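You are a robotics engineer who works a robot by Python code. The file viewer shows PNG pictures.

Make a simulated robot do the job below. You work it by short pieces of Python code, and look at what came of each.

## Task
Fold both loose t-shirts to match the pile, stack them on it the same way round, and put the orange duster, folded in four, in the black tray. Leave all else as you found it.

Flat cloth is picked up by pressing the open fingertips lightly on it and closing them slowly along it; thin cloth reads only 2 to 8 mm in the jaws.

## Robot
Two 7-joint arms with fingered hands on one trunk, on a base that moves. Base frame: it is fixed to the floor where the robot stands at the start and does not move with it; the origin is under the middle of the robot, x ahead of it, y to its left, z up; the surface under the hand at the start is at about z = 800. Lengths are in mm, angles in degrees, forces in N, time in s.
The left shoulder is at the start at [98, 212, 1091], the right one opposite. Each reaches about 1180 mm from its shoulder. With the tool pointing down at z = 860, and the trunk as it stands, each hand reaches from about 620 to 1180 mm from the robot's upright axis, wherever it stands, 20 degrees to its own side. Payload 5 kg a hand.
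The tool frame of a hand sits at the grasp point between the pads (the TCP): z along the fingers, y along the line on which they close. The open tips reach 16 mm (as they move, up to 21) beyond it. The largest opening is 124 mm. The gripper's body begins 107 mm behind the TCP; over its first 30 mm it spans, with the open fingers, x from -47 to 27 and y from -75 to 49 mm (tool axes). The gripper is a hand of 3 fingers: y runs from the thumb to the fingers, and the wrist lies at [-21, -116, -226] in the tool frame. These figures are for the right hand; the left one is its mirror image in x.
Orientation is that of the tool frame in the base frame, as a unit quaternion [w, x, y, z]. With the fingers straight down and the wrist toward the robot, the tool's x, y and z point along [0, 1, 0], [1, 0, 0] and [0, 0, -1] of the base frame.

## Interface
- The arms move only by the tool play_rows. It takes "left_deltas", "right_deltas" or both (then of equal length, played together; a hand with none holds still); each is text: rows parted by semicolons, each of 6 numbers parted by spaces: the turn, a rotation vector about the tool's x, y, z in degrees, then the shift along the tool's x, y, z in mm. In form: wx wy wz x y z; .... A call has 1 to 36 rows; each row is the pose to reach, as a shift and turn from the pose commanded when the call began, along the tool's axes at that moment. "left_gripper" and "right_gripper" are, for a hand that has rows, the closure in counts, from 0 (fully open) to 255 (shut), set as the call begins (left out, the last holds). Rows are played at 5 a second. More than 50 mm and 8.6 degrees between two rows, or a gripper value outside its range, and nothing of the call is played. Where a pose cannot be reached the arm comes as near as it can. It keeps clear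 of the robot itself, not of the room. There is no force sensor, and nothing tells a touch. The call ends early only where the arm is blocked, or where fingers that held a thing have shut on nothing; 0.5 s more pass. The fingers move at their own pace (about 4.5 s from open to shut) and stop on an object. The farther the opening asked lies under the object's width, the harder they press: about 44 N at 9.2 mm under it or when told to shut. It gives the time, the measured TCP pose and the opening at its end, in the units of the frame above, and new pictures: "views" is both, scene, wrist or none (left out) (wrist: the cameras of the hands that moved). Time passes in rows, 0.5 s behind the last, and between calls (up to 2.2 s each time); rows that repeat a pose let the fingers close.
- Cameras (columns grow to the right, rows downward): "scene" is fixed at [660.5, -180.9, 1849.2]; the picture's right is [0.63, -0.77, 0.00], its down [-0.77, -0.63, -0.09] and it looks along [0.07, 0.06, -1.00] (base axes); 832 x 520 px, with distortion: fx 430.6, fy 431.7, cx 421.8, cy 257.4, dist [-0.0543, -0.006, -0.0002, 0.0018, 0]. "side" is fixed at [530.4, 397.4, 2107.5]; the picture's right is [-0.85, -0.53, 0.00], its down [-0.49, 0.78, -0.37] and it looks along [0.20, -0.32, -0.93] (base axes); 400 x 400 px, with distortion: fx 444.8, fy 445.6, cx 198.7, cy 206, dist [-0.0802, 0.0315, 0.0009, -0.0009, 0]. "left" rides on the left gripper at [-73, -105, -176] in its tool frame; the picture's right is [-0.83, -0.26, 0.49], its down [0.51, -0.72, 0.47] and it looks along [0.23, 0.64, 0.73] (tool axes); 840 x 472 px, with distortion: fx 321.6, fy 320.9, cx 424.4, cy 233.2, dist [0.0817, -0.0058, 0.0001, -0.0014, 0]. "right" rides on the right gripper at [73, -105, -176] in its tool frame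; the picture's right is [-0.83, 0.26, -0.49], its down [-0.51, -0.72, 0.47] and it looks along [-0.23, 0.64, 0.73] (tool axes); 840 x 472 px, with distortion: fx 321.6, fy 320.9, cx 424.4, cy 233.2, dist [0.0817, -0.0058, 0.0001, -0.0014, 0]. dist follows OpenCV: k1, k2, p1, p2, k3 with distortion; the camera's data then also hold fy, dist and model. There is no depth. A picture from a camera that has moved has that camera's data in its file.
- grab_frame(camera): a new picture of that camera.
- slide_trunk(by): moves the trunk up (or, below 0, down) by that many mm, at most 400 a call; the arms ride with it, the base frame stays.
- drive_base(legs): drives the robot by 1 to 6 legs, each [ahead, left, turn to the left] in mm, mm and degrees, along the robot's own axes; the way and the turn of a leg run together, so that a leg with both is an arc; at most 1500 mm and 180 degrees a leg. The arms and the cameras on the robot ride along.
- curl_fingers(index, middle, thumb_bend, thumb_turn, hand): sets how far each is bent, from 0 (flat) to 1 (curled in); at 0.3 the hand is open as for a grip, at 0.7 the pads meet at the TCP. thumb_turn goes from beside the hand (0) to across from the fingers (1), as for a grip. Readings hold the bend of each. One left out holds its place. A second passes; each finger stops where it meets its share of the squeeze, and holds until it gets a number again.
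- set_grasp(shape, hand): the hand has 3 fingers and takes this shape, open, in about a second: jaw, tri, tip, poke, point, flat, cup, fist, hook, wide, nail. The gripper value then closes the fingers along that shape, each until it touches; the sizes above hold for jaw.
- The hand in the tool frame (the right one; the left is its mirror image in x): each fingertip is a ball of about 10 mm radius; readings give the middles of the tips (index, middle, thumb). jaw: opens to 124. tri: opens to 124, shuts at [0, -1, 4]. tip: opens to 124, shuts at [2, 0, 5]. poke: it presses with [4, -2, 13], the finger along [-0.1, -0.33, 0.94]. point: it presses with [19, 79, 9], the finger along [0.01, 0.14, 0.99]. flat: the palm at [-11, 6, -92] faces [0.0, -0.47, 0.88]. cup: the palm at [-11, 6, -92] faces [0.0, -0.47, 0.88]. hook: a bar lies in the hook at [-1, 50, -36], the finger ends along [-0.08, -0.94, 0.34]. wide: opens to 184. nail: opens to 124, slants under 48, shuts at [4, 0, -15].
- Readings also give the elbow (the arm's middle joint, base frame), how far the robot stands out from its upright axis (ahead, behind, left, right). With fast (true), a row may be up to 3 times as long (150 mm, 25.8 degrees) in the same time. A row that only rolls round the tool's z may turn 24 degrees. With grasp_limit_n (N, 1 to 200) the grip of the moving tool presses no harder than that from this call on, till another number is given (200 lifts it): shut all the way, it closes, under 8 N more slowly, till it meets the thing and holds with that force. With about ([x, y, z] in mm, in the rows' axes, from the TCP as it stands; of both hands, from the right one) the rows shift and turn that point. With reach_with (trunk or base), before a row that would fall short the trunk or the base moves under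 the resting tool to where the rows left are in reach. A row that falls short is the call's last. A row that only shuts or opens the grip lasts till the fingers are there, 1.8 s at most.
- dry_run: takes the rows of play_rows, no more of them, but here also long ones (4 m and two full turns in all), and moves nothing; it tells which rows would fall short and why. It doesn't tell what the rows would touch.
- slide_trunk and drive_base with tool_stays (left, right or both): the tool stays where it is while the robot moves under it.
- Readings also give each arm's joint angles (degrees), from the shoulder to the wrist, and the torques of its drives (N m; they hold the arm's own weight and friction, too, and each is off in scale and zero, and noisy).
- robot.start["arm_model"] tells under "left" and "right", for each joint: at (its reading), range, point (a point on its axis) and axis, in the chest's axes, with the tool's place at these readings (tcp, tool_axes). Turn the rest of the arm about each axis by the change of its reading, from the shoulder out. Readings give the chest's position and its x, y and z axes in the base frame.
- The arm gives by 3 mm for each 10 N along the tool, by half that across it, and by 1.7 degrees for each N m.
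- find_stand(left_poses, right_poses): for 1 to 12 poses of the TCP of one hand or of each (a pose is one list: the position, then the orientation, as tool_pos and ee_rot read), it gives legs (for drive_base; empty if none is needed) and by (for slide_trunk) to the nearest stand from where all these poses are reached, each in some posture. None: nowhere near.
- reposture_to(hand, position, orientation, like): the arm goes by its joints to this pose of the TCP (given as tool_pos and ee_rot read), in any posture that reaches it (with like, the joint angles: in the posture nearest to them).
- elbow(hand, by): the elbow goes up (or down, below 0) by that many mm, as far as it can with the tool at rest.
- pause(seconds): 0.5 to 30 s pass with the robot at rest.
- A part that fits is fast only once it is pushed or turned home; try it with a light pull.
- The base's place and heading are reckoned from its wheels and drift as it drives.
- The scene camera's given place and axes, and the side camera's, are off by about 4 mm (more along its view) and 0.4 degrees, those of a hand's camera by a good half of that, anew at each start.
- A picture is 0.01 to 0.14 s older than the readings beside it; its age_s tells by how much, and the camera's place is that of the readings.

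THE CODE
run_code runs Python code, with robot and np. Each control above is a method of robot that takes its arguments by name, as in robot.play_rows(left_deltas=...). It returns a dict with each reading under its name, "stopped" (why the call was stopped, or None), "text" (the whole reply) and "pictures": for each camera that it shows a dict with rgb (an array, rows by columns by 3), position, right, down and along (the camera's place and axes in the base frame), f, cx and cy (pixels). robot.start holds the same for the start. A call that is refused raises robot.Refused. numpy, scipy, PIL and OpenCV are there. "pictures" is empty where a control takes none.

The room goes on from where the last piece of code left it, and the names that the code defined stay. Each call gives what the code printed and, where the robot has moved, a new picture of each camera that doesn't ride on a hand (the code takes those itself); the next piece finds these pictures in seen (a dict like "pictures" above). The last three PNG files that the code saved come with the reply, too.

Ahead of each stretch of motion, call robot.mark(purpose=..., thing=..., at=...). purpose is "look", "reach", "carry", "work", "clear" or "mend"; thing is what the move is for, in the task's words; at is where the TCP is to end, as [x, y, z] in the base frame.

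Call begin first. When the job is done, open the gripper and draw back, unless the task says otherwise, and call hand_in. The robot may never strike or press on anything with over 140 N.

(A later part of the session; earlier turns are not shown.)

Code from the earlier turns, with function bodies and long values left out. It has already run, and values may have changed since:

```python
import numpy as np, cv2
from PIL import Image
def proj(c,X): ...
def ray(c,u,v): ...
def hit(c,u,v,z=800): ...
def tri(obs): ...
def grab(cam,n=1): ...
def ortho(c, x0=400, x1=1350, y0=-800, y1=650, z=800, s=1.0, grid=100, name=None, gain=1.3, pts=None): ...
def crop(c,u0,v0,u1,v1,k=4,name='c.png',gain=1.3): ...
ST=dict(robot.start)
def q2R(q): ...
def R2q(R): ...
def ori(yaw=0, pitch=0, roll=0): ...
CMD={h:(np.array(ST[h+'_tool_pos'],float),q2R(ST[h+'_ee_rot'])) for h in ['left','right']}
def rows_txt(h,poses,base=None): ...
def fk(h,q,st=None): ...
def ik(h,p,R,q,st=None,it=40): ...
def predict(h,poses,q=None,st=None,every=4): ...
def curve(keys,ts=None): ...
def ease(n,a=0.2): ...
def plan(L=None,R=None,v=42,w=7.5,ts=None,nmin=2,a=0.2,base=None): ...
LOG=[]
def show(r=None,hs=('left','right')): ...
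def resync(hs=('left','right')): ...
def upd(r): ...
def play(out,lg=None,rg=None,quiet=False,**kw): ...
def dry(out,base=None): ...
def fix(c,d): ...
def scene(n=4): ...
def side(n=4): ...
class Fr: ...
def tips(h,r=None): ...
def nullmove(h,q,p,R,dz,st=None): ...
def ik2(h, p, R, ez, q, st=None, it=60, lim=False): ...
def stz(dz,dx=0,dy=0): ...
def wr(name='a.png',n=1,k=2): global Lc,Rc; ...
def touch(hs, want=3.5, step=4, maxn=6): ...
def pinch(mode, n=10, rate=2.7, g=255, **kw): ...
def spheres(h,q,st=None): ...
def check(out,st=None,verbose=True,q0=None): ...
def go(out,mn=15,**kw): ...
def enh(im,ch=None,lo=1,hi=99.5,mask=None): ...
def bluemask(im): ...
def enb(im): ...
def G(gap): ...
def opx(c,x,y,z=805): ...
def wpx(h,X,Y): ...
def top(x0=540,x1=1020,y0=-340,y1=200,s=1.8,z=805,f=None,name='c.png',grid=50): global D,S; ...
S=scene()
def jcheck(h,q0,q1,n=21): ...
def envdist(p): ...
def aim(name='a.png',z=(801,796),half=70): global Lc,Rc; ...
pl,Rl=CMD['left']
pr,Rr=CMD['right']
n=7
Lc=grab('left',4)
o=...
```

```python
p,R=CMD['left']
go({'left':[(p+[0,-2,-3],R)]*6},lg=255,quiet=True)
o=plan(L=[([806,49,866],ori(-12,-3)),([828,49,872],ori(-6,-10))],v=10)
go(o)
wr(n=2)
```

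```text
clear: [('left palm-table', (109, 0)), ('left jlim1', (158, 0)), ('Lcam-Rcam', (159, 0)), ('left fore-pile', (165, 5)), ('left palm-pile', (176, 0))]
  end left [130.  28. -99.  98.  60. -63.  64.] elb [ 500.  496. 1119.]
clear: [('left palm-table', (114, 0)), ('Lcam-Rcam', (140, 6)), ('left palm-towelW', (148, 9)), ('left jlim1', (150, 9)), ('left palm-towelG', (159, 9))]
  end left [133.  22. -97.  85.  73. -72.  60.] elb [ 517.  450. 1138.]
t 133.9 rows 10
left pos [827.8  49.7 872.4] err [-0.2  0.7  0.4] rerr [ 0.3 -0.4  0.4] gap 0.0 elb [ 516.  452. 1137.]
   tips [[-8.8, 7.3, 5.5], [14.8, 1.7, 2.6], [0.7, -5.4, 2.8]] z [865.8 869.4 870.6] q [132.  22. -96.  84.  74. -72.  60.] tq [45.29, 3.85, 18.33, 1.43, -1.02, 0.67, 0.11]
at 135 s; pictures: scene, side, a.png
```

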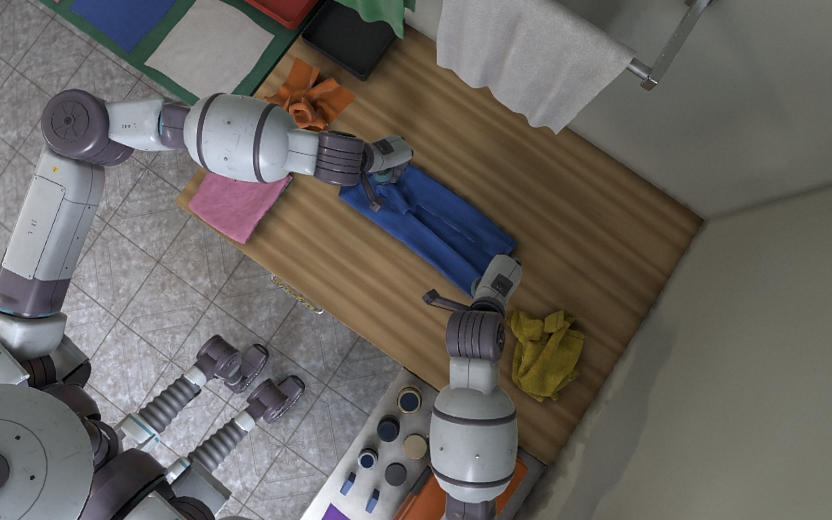

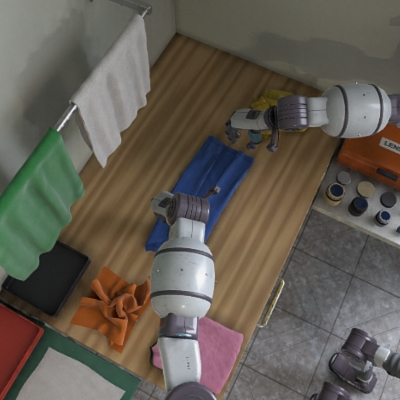

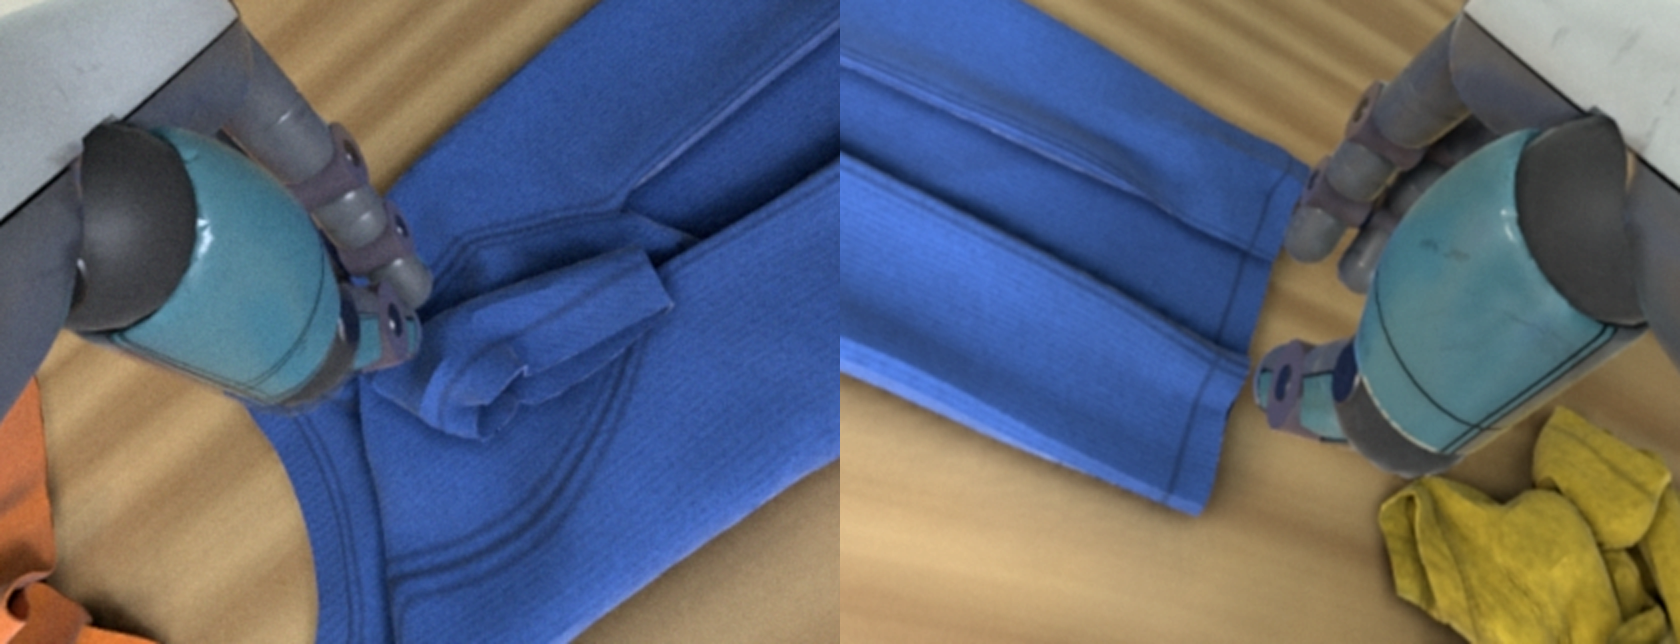

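```python
def camat(c,h,r):
    R1=q2R(ST[h+'_ee_rot']);p1=np.array(ST[h+'_tool_pos']);R2=q2R(r[h+'_ee_rot']);p2=np.array(r[h+'_tool_pos']);Q=R2*R1.inv()
    d=dict(c); d['position']=Q.apply(c['position']-p1)+p2
    for k in ('right','down','along'): d[k]=Q.apply(c[k])
    return d
rA=[l for l in LOG if abs(l['clock']-126.3)<0.06][0]; rB=[l for l in LOG if abs(l['clock']-123.2)<0.06][0]
cA=camat(Lc,'left',rA); cB=camat(Lc,'left',rB)
print('lower tip',tri([(Lc,*wpx('left',672,305)),(cA,*wpx('left',587,182)),(cB,*wpx('left',724,553))]))
print('crest end',tri([(Lc,*wpx('left',643,247)),(cA,*wpx('left',556,142)),(cB,*wpx('left',700,448))]))
print('bump',tri([(cA,*wpx('left',440,273)),(cB,*wpx('left',452,505))]))
print('top tip',tri([(Lc,*wpx('left',483,438)),(cB,*wpx('left',460,583))]))
print('lip',tri([(Lc,*wpx('left',521,400)),(cA,*wpx('left',466,313)),(cB,*wpx('left',522,566))]))
print('far armpit',tri([(Lc,*wpx('left',623,209)),(cA,*wpx('left',540,125)),(cB,*wpx('left',677,369))]))
Lc=grab('left',4)
Image.fromarray(enb(ortho(Lc,750,870,-50,120,z=828,s=5,grid=20))).save('a.png')
```

```text
lower tip (array([783.40133876, -23.4504135 , 838.05961204]), [np.float64(1.7104546660206548), np.float64(1.5290653374466567), np.float64(1.8643470874959995)])
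crest end (array([806.29093476, -28.35227649, 830.71404741]), [np.float64(0.4164777315482326), np.float64(1.2709282626675336), np.float64(1.597569193475769)])
bump (array([803.34712322,  41.09264481, 827.71582357]), [np.float64(7.759838643515287), np.float64(7.759838643515185)])
top tip (array([783.08265317,  54.38651299, 828.34177666]), [np.float64(0.4970167164136531), np.float64(0.49701671641370665)])
lip (array([784.56647893,  35.08654934, 826.10937104]), [np.float64(3.0434223715403097), np.float64(1.4302816309968225), np.float64(2.1584733833737912)])
far armpit (array([825.53800531, -31.84713479, 817.68404395]), [np.float64(0.2511985353364701), np.float64(1.153550652942758), np.float64(0.9238000684142053)])
at 135 s; pictures: a.png
```

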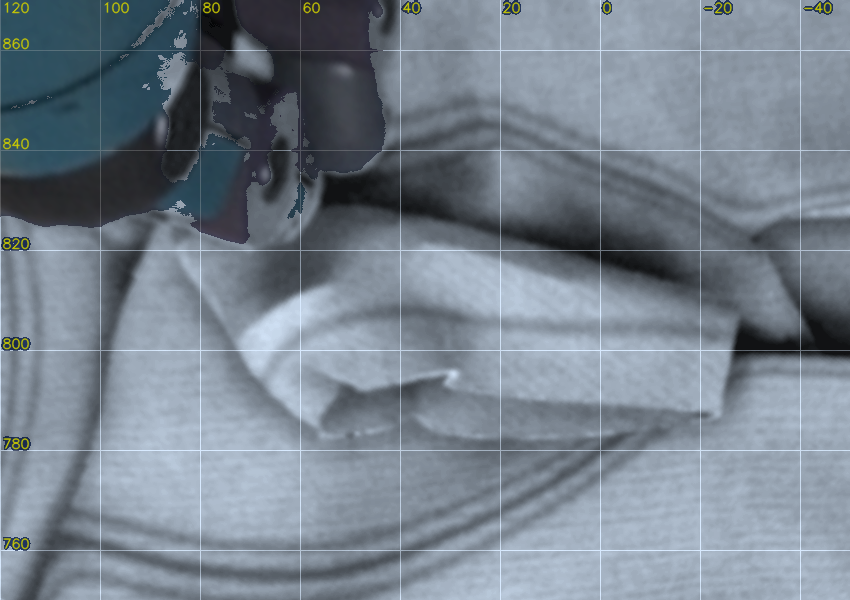

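```python
def chain(segs,verbose=True):
    base=dict(CMD); q0={h:ST[h+'_joint angles'] for h in base}; outs=[]
    for sg in segs:
        o=plan(base=base,**sg); check(o,q0=q0,verbose=verbose); q0=dict(check.q); outs.append(o)
        for h in o: base[h]=o[h][-1]
    return outs
segA=dict(L=[([800,-90,900],ori(-45,0)),([766,-235,880],ori(-82,2)),([766,-259,850],ori(-88,2))],R=[([830,-300,900],ori(45,0)),([877,-275,880],ori(85,2)),([877,-260,850],ori(92,2))],ts=[0,.4,.8,1])
segB=dict(L=[([766,-259,816],ori(-88,2))],R=[([877,-260,812],ori(92,2))])
segC=dict(L=[([764,-215,890],ori(-88,5)),([758,-70,950],ori(-87,15)),([751,55,910],ori(-87,28)),([748,100,860],ori(-87,35))],
          R=[([876,-211,886],ori(92,-5)),([870,-65,946],ori(93,-15)),([864,60,906],ori(93,-26)),([861,105,856],ori(93,-32))],ts=[0,.2,.55,.85,1])
outs=chain([segA,segB,segC])
```

```text
clear: [('Lpalm-Rpalm', (19, 18)), ('Lpalm-Rfore', (49, 18)), ('right elbow-rwall', (63, 2)), ('Lpalm-Rcam', (73, 18)), ('left jlim2', (75, 18))]
  end left [120.  -4. -83.  57. 101. -59. -32.] elb [ 535.  232. 1050.]
  end right [120.  38. -77.  44. 119. -90. -86.] elb [ 460. -388. 1057.]
clear: [('Lpalm-Rpalm', (19, 0)), ('Lpalm-Rfore', (50, 0)), ('right elbow-toolbox', (71, 1)), ('Lpalm-Rcam', (71, 1)), ('left jlim2', (75, 1))]
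  end left [118.  -4. -84.  57. 100. -58. -33.] elb [ 533.  231. 1032.]
  end right [117.  38. -78.  43. 119. -88. -88.] elb [ 459. -385. 1039.]
clear: [('Lpalm-Rpalm', (16, 6)), ('left fore-pile', (31, 13)), ('left fore-ltable', (46, 13)), ('Lpalm-Rfore', (49, 2)), ('Lpalm-Rcam', (56, 4))]
  end left [ 96.  40. -58.  90. 125. -54. -62.] elb [406. 587. 913.]
  end right [129.   8. -94.  53.  99. -86. -49.] elb [ 540. -156. 1115.]
at 135 s; pictures: none, as the robot has not moved
```

```python
robot.mark(purpose='reach',thing='blue t-shirt: hem corners',at=[766,-259,816])
go(outs[0],lg=G(30),rg=G(30))
r=robot.elbow(hand='left',by=90); upd(r); print(r['stopped'],r['left_elbow']); resync(['left'])
aim(z=(808,804))
wr('b.png')
```

```text
clear: [('Lpalm-Rpalm', (19, 18)), ('Lpalm-Rfore', (49, 18)), ('right elbow-rwall', (63, 2)), ('Lpalm-Rcam', (73, 18)), ('left jlim2', (75, 18))]
  end left [120.  -4. -83.  57. 101. -59. -32.] elb [ 535.  232. 1050.]
  end right [120.  38. -77.  44. 119. -90. -86.] elb [ 460. -388. 1057.]
t 139.1 rows 19
left pos [ 765.2 -258.7  851.4] err [-0.8  0.3  1.4] rerr [-0.3 -0.4  0.2] gap 31.1 elb [ 537.  234. 1060.]
   tips [[-8.0, 23.5, 5.4], [15.9, 24.0, 5.5], [-0.2, -25.9, 2.9]] z [847.  846.8 847.5] q [122.  -4. -85.  57. 104. -58. -33.] tq [47.08, 2.85, 16.12, 4.43, 0.52, 0.94, 0.22]
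right pos [ 876.7 -260.7  848.4] err [-0.3 -0.7 -1.6] rerr [0.2 0.3 0.3] gap 27.6 elb [ 460. -387. 1053.]
   tips [[8.3, 24.8, 5.2], [-15.4, 24.3, 4.9], [-0.4, -26.1, 3.8]] z [844.  844.2 843.8] q [119.  38. -76.  44. 118. -90. -85.] tq [50.33, 0.38, 10.22, 0.62, 1.41, -0.15, 0.18]
None [532.9, 224.8, 1146.9]
at 140 s; pictures: scene, side, a.png, b.png
```

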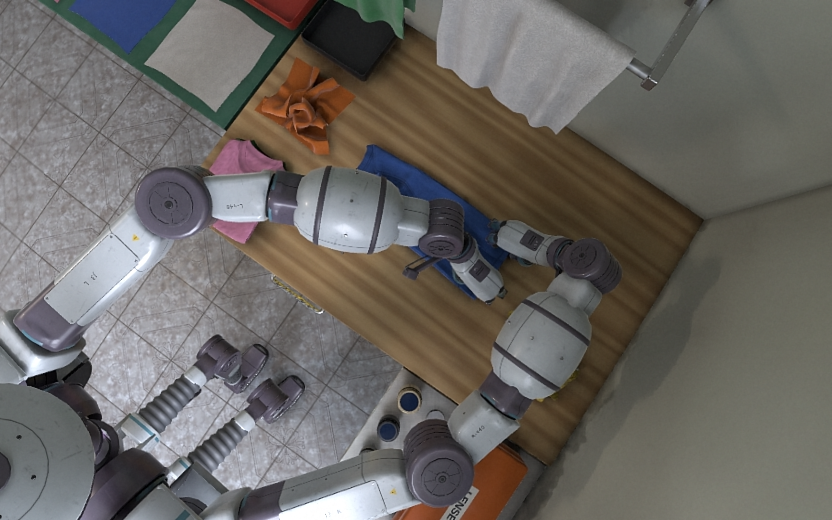

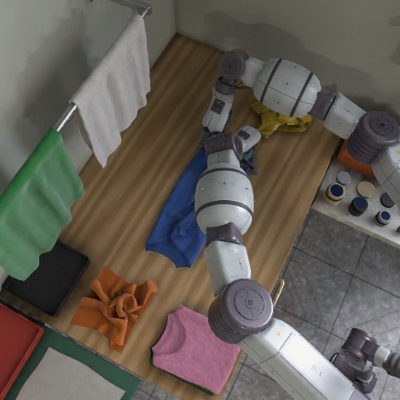

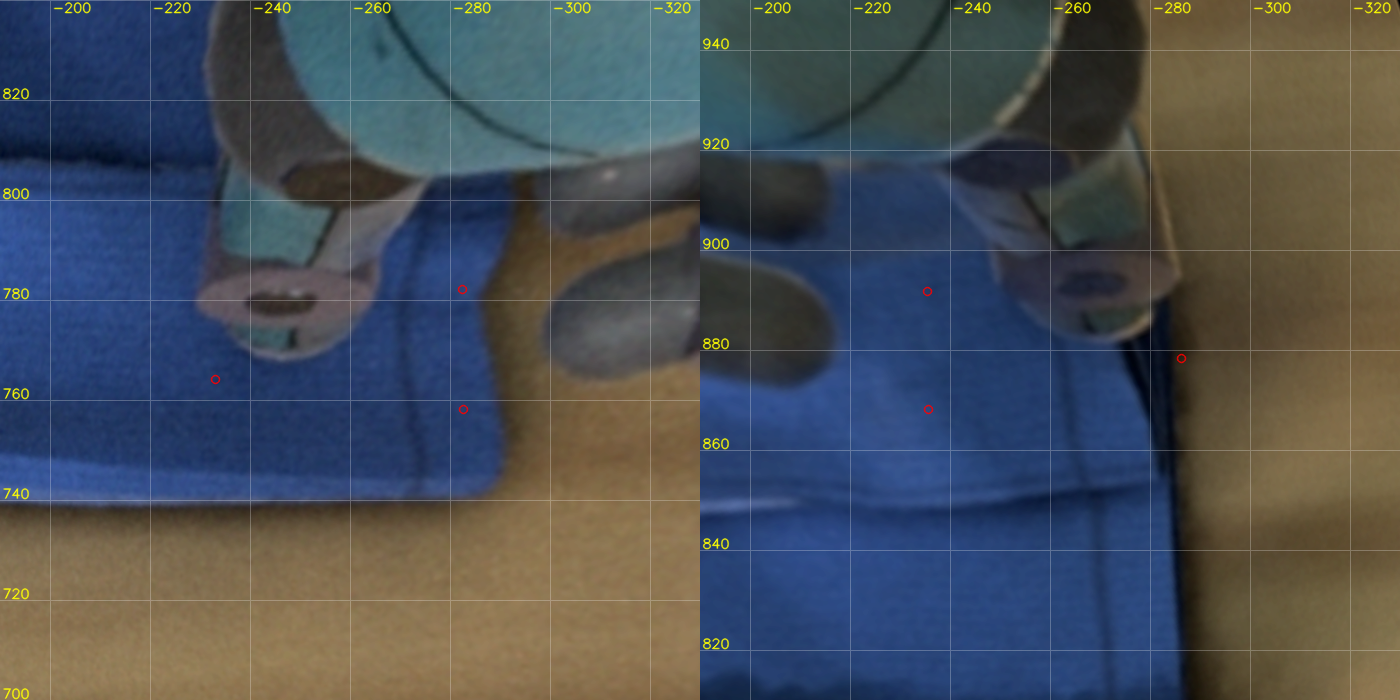

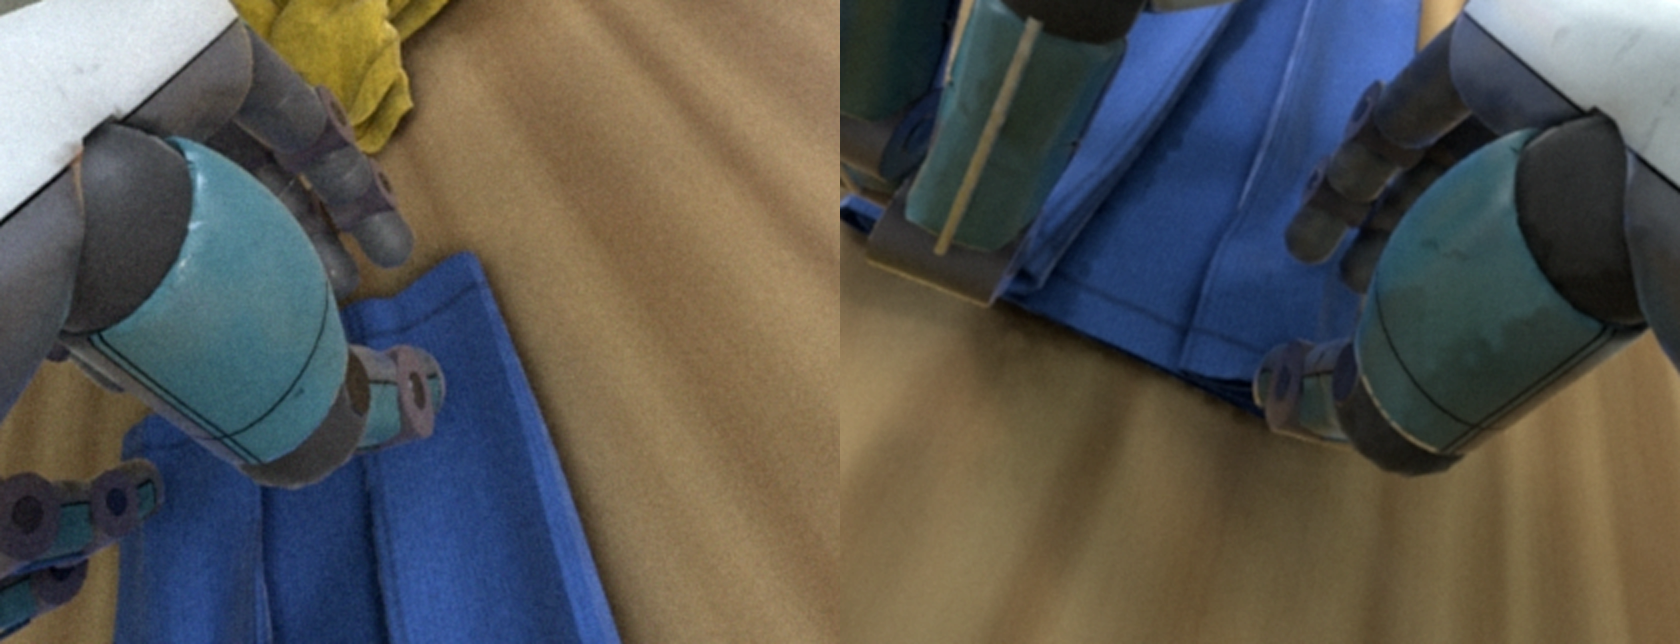

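```python
o=plan(L=[([765,-253,816],ori(-88,2))],R=[([879,-247,812],ori(92,1))],v=9)
go(o,lg=G(35),rg=G(36))
touch(['left','right'],want=3.2,step=3.5)
r=pinch({'left':-1,'right':1},n=8)
pl,Rl=CMD['left'];pr,Rr=CMD['right']
robot.mark(purpose='work',thing='blue t-shirt: fold in half',at=[748,95,860])
o=plan(L=[(pl+[0,8,42],ori(-88,4))],R=[(pr+[0,8,42],ori(92,-4))],v=14)
go(o)
wr()
```

```text
clear: [('Lpalm-Rpalm', (19, 0)), ('Lpalm-Rfore', (46, 5)), ('Lpalm-Rcam', (64, 5)), ('right elbow-toolbox', (69, 5)), ('left jlim2', (71, 0))]
  end left [ 132.   -5. -110.   58.  132.  -44.  -41.] elb [ 536.  228. 1130.]
  end right [117.  37. -77.  45. 117. -88. -86.] elb [ 462. -383. 1037.]
t 142.3 rows 6
left pos [ 764.8 -251.9  820.5] err [-0.2  1.1  4.5] rerr [ 0.2  0.1 -0.1] gap 33.9 elb [ 538.  237. 1099.]
   tips [[-8.9, 27.1, 4.8], [15.4, 27.0, 5.2], [0.3, -27.2, 2.6]] z [816.6 816.2 817. ] q [ 128.   -4. -101.   58.  120.  -48.  -37.] tq [41.72, 3.7, 12.46, 0.48, 0.04, 0.14, 0.14]
right pos [ 878.  -247.1  812.1] err [-1.  -0.1  0.1] rerr [-0.2  0.3  0.3] gap 34.6 elb [ 462. -382. 1037.]
   tips [[7.3, 27.1, 4.7], [-15.3, 26.7, 5.2], [-0.4, -29.7, 4.4]] z [808.  807.4 807.1] q [117.  37. -77.  44. 118. -88. -86.] tq [49.42, 1.05, 9.81, 0.16, 1.39, -0.39, 0.1]
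{'right': (810.5, np.float64(2.0))}
{'right': (810.3, np.float64(3.0))}
t 146.4 rows 8
left pos [ 763.9 -236.5  820.6] err [-0.5  0.   4.6] rerr [-0.1  0.2  0.2] gap 0.0 elb [ 540.  258. 1074.]
   tips [[-9.0, 6.3, 6.2], [18.8, 4.2, 3.8], [0.0, -11.9, 4.2]] z [814.6 817.  816. ] q [124.  -1. -94.  60. 112. -51. -35.] tq [41.4, 2.99, 13.9, 3.3, 0.4, -0.18, 0.09]
right pos [ 876.7 -232.4  810.4] err [-1.8 -0.5  3.1] rerr [-0.2  0.3  0.3] gap 3.5 elb [ 462. -381. 1034.]
   tips [[9.6, 8.0, 3.3], [-15.8, 11.4, 3.7], [-4.2, -6.6, 0.6]] z [807.3 806.8 809.6] q [117.  37. -76.  46. 117. -87. -84.] tq [45.11, 0.65, 8.22, 0.23, 0.8, 0.31, 0.02]
clear: [('Lpalm-Rpalm', (18, 2)), ('Lpalm-Rfore', (44, 3)), ('Lpalm-Rcam', (57, 3)), ('right elbow-toolbox', (72, 0)), ('right palm-table', (84, 0))]
  end left [126.   1. -92.  63. 113. -52. -34.] elb [ 540.  275. 1090.]
  end right [121.  37. -78.  49. 114. -88. -80.] elb [ 464. -379. 1060.]
t 148.1 rows 4
left pos [ 764.3 -227.9  858.1] err [-0.1  0.6  0.1] rerr [-0.   0.2  0.1] gap 0.0 elb [ 542.  277. 1087.]
   tips [[-9.0, 6.3, 6.2], [16.9, 3.1, 4.3], [0.0, -11.9, 4.2]] z [852.3 854.1 853.1] q [126.   1. -92.  63. 112. -52. -34.] tq [47.04, 2.79, 17.47, 3.26, 1.03, 0.51, 0.16]
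right pos [ 878.4 -224.2  848.1] err [-0.1 -0.3 -1.2] rerr [0.1 0.3 0. ] gap 0.0 elb [ 465. -381. 1061.]
   tips [[9.5, 6.5, 4.2], [-15.9, 10.4, 5.5], [-2.3, -6.9, 1.1]] z [843.5 841.8 847.5] q [121.  37. -79.  50. 114. -87. -80.] tq [52.26, -1.49, 11.98, -0.73, 1.16, 0.09, -0.02]
at 149 s; pictures: scene, side, a.png
```

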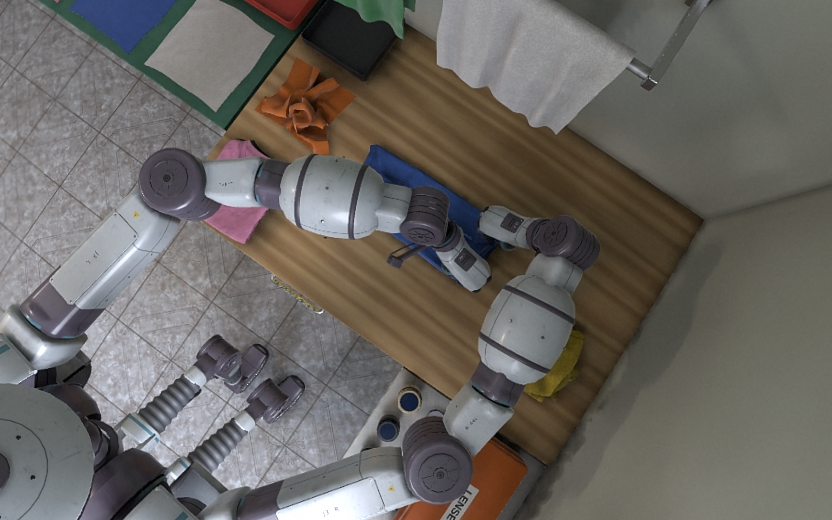

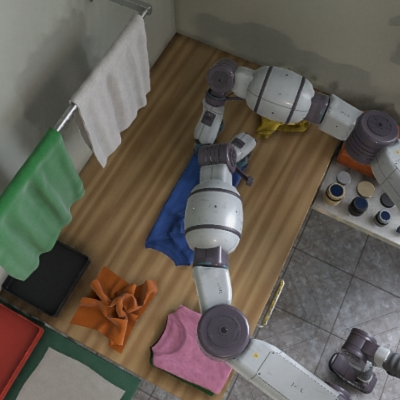

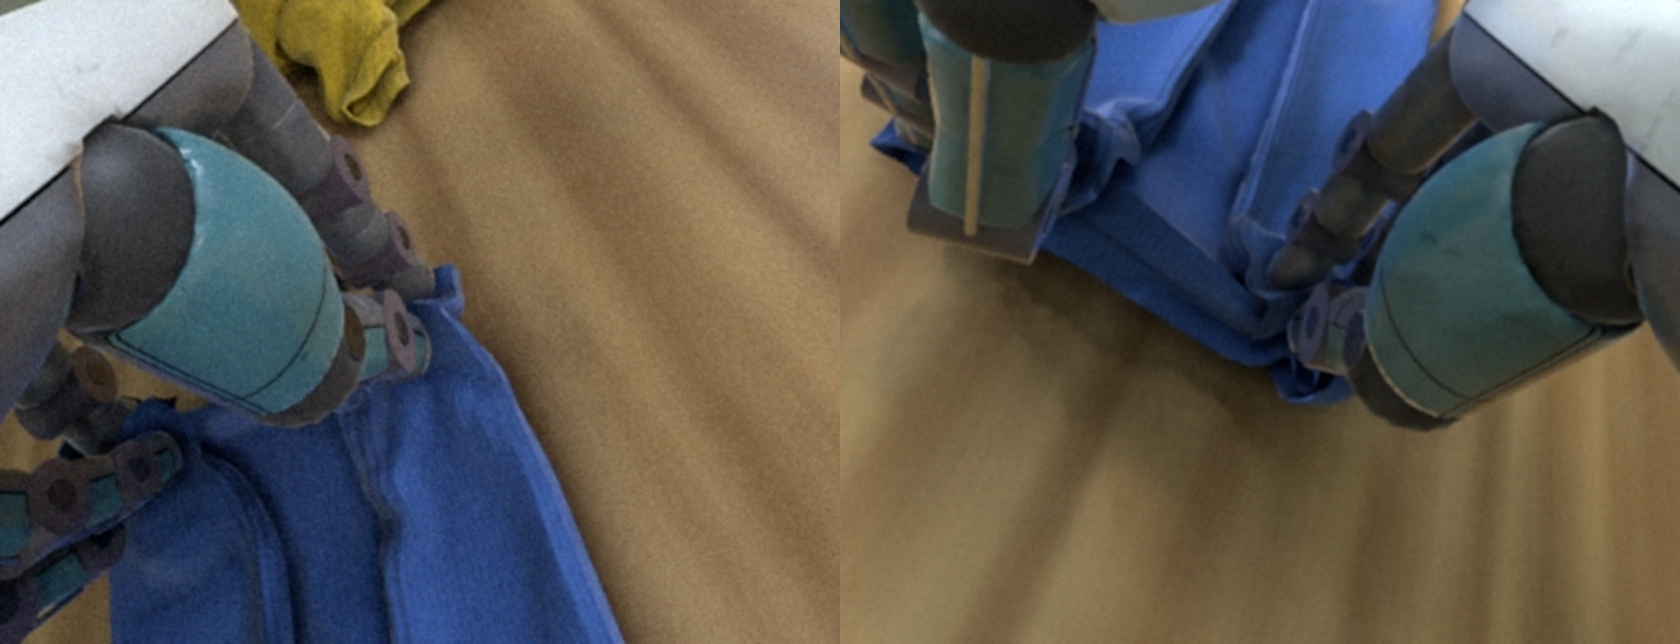

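```python
o=plan(L=[([762,-185,905],ori(-88,6)),([758,-70,950],ori(-87,13)),([753,20,925],ori(-87,20))],
       R=[([876,-181,897],ori(92,-6)),([871,-65,942],ori(93,-15)),([867,25,917],ori(93,-24))],ts=[0,.25,.65,1],v=30)
go(o)
o=plan(L=[([750,70,885],ori(-87,27)),([749,90,860],ori(-87,30))],R=[([864,75,877],ori(93,-30)),([863,95,852],ori(93,-33))],ts=[0,.65,1],v=18)
go(o)
wr(n=2)
top(640,960,-320,200)
```

```text
clear: [('Lpalm-Rpalm', (16, 12)), ('Lpalm-Rfore', (46, 0)), ('Lpalm-Rcam', (48, 13)), ('right wrist-towelW', (62, 6)), ('Lwrist-Rpalm', (82, 13))]
  end left [120.  34. -80.  89. 121. -50. -45.] elb [ 477.  541. 1052.]
  end right [131.  19. -88.  58. 103. -87. -53.] elb [ 526. -239. 1130.]
t 152.2 rows 14
left pos [754.3  20.8 925.8] err [1.3 0.8 0.8] rerr [0.3 0.1 0.2] gap 0.0 elb [ 478.  541. 1056.]
   tips [[-9.0, 6.3, 6.2], [16.7, 1.1, 4.4], [0.0, -11.9, 4.2]] z [922.1 922.1 917.8] q [121.  34. -81.  89. 122. -50. -45.] tq [42.45, 3.76, 19.06, 4.84, 1.21, 0.62, 0.2]
right pos [867.9  24.3 916. ] err [ 0.9 -0.7 -1. ] rerr [-0.2  0.3  0.1] gap 0.0 elb [ 526. -238. 1131.]
   tips [[9.5, 6.5, 4.2], [-17.0, 9.4, 4.7], [-4.1, -6.4, 1.0]] z [909.6 907.8 917.6] q [131.  18. -89.  57. 104. -87. -54.] tq [52.91, -2.65, 12.65, -3.97, 0.63, 0.15, 0.04]
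clear: [('Lpalm-Rpalm', (16, 5)), ('Lpalm-Rcam', (48, 0)), ('right wrist-towelG', (66, 6)), ('left fore-pile', (68, 6)), ('Lpalm-Rfore', (71, 0))]
  end left [107.  42. -73.  90. 130. -48. -62.] elb [426. 596. 977.]
  end right [129.   9. -95.  53.  98. -86. -49.] elb [ 541. -160. 1112.]
t 154.5 rows 7
left pos [750.1  90.5 860.9] err [1.1 0.5 0.9] rerr [0.1 0.3 0.2] gap 0.0 elb [426. 594. 975.]
   tips [[-9.0, 6.3, 6.2], [16.7, 1.1, 4.4], [0.0, -11.9, 4.2]] z [858.6 857.8 851.3] q [107.  42. -72.  90. 130. -49. -62.] tq [39.78, 7.45, 17.44, 7.38, 1.29, 0.47, 0.29]
right pos [862.8  93.9 850.5] err [-0.2 -1.1 -1.5] rerr [-0.1  0.4  0.1] gap 0.0 elb [ 541. -159. 1108.]
   tips [[9.5, 6.5, 4.2], [-17.0, 9.4, 4.7], [-4.1, -6.4, 1.0]] z [843.5 841.4 853.1] q [128.   9. -93.  53.  97. -87. -49.] tq [54.75, -1.21, 11.4, -3.65, 0.24, 0.0, -0.11]
at 155 s; pictures: scene, side, a.png, c.png
```

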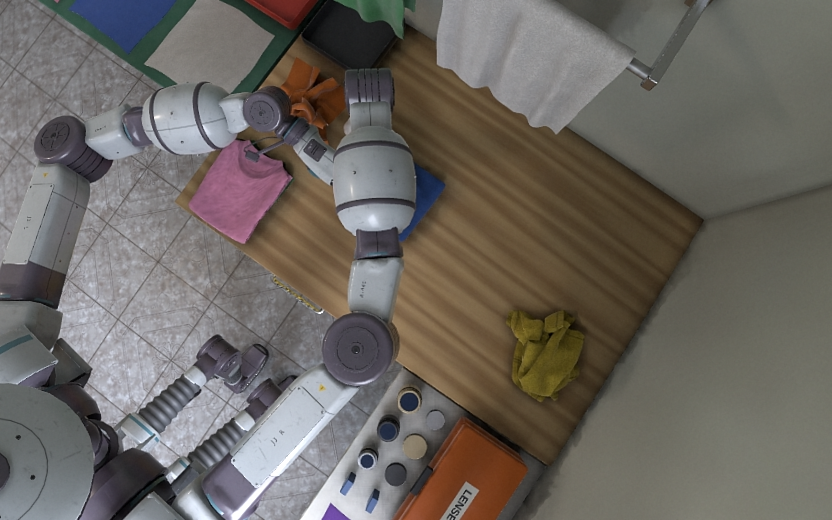

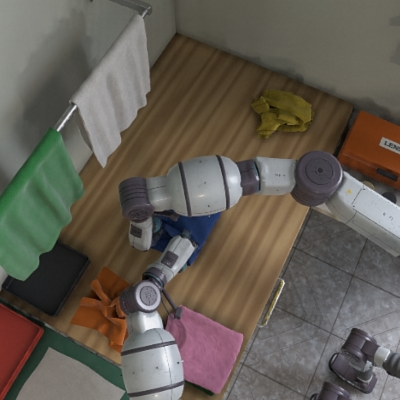

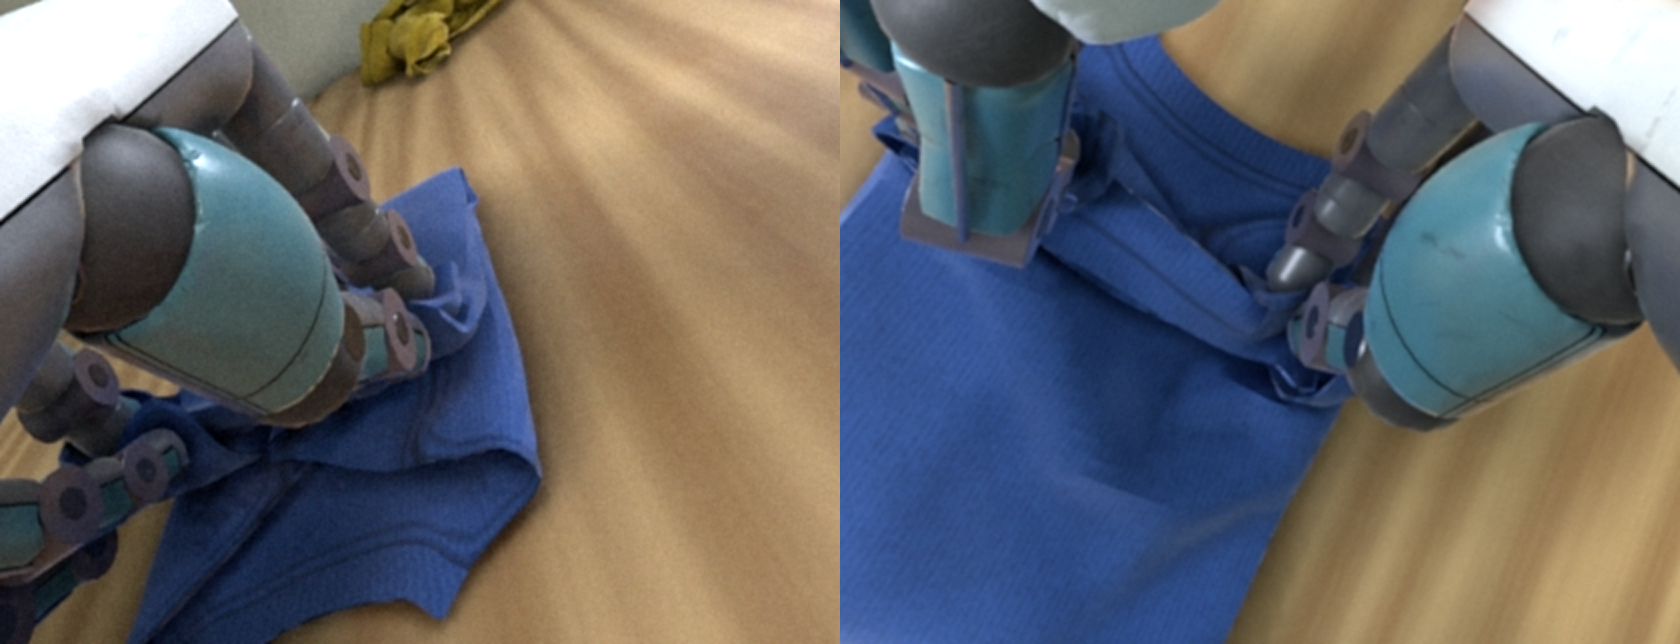

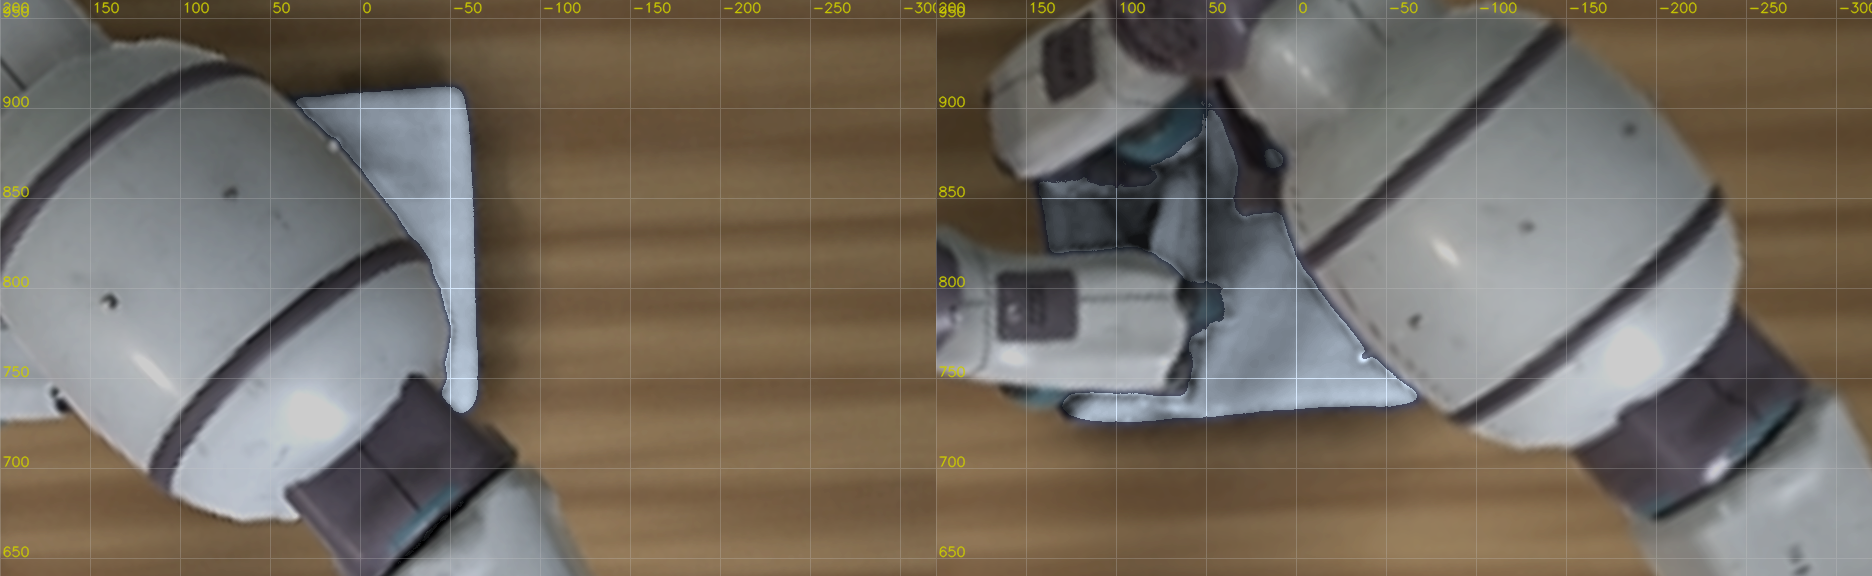

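```python
robot.mark(purpose='clear',thing='blue t-shirt',at=[740,190,930])
pl,Rl=CMD['left'];pr,Rr=CMD['right']
n=8
o={'left':[(pl+np.array([-0.3*(i+1),5.5*(i+1),0]),Rl) for i in range(n)],'right':[(pr+np.array([-0.3*(i+1),5.5*(i+1),0]),Rr) for i in range(n)]}
go(o,lg=G(32),rg=G(32))
wr(n=2)
```

```text
clear: [('Lpalm-Rpalm', (16, 0)), ('Lpalm-Rcam', (49, 0)), ('right wrist-towelG', (62, 5)), ('left fore-pile', (67, 3)), ('left fore-ltable', (68, 7))]
  end left [105.  45. -71.  90. 132. -52. -64.] elb [406. 617. 975.]
  end right [128.   4. -93.  49.  97. -87. -48.] elb [ 542. -120. 1108.]
t 157.0 rows 8
left pos [747.9 134.9 860.3] err [1.3 0.9 0.3] rerr [0.1 0.3 0.2] gap 32.2 elb [406. 617. 975.]
   tips [[-7.5, 25.3, 5.9], [16.5, 25.6, 5.3], [0.5, -27.9, 2.5]] z [867.8 868.6 844.2] q [106.  45. -71.  90. 132. -52. -64.] tq [39.44, 8.75, 19.25, 7.12, 1.29, 0.67, 0.17]
right pos [861.2 138.2 850.7] err [ 0.6 -0.8 -1.3] rerr [-0.1  0.4  0.1] gap 32.5 elb [ 542. -119. 1108.]
   tips [[9.0, 25.1, 4.4], [-14.9, 25.7, 5.1], [0.1, -27.3, 2.9]] z [833.4 832.4 863.1] q [128.   4. -94.  48.  97. -86. -48.] tq [54.52, -2.09, 10.61, -3.73, 0.51, -0.2, 0.04]
at 157 s; pictures: scene, side, a.png
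```

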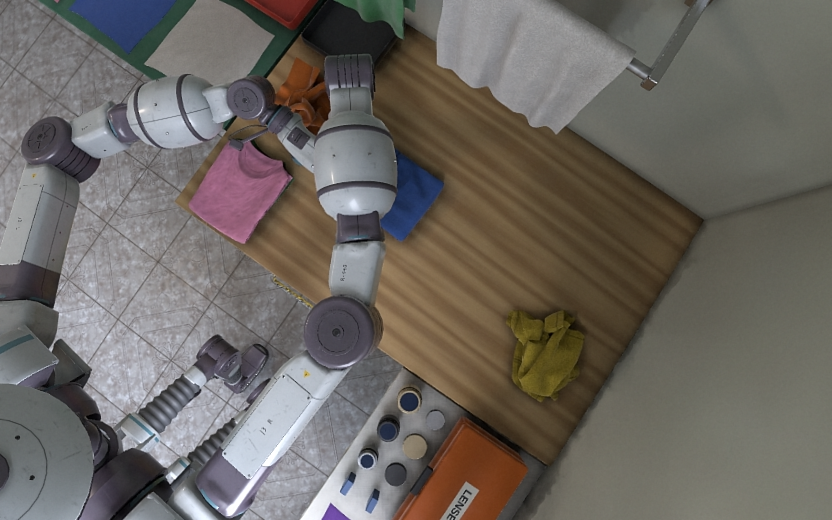

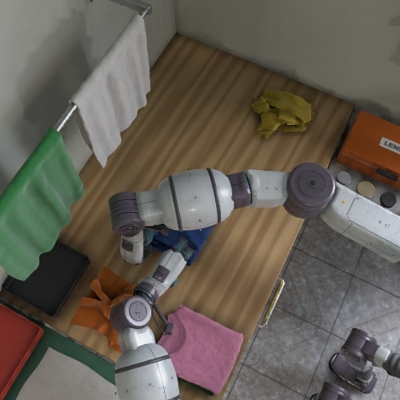

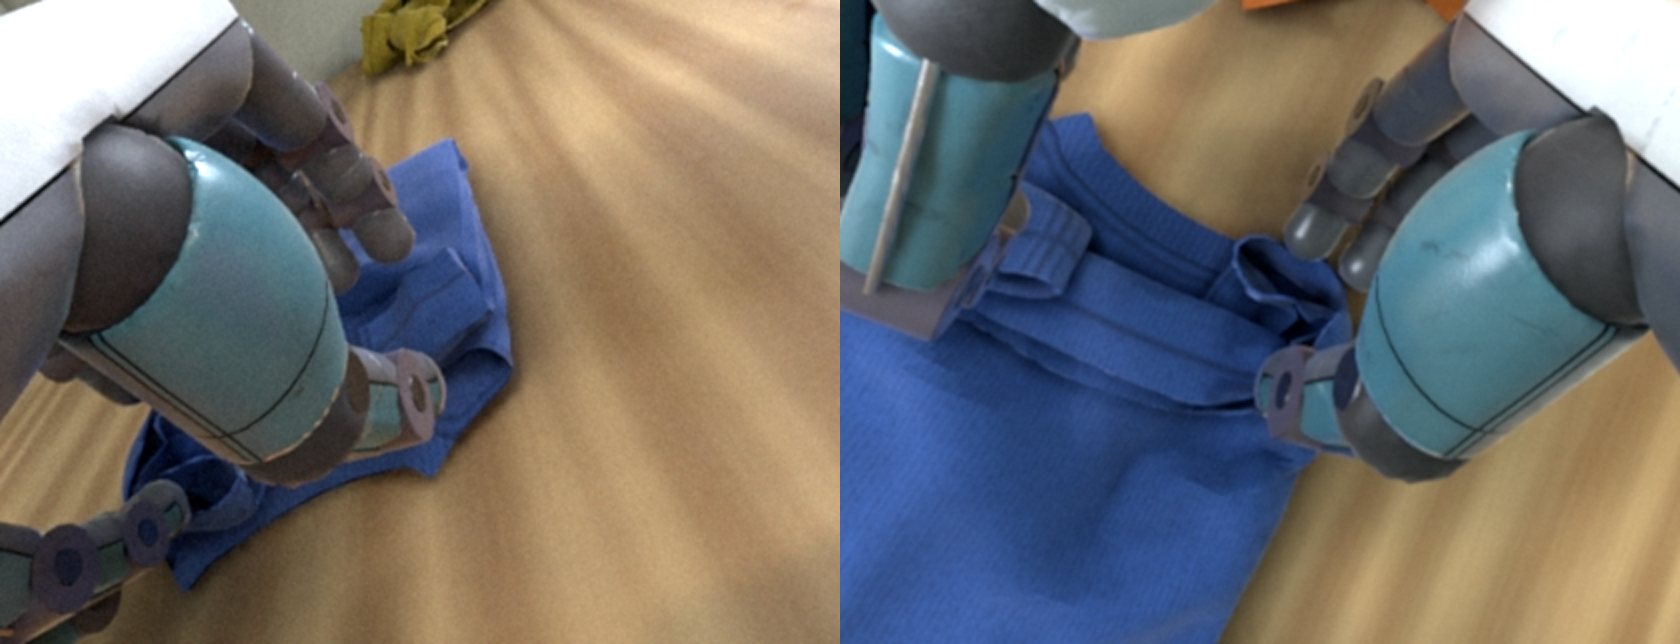

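```python
robot.mark(purpose='reach',thing='blue t-shirt: fold edge',at=[872,-45,830])
o=plan(L=[([748,150,900],ori(-87,20)),([770,190,930],ori(-88,5)),([815,130,930],ori(-88,0))],
       R=[([861,140,895],ori(93,-25)),([835,-40,925],ori(92,-8)),([775,-150,915],ori(92,0))],ts=[0,.2,.65,1],v=35)
go(o,lg=G(55),rg=G(55))
top(660,960,-120,220,s=2.6,z=820,grid=20)
Image.fromarray(np.hstack([grab('left')['rgb'],grab('right')['rgb']])).save('a.png')
```

```text
clear: [('Lpalm-Rpalm', (16, 0)), ('Lpalm-Rcam', (50, 0)), ('right wrist-towelG', (62, 2)), ('left fore-ltable', (75, 0)), ('left fore-pile', (76, 0))]
  end left [127.  31. -84.  75. 116. -71. -48.] elb [ 489.  522. 1103.]
  end right [121.  48. -75.  80. 117. -82. -61.] elb [ 407. -455. 1068.]
t 161.4 rows 19
left pos [816.7 130.3 930.5] err [1.7 0.3 0.5] rerr [0.1 0.2 0.1] gap 52.5 elb [ 490.  521. 1104.]
   tips [[-7.3, 37.3, 5.4], [15.5, 37.1, 5.1], [-0.9, -38.4, 2.2]] z [925.  925.4 928.4] q [127.  31. -84.  75. 116. -71. -48.] tq [45.64, 3.37, 18.25, 3.43, 0.8, 0.67, 0.16]
right pos [ 775.1 -150.6  914.4] err [ 0.1 -0.6 -0.6] rerr [0.2 0.3 0.2] gap 52.8 elb [ 407. -455. 1069.]
   tips [[9.0, 37.7, 5.3], [-15.1, 37.7, 5.4], [-0.2, -36.4, 2.8]] z [909.  908.8 911.7] q [121.  48. -76.  80. 117. -82. -61.] tq [44.16, -0.53, 14.5, -1.62, 1.37, 0.13, 0.2]
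at 161 s; pictures: scene, side, c.png, a.png
```

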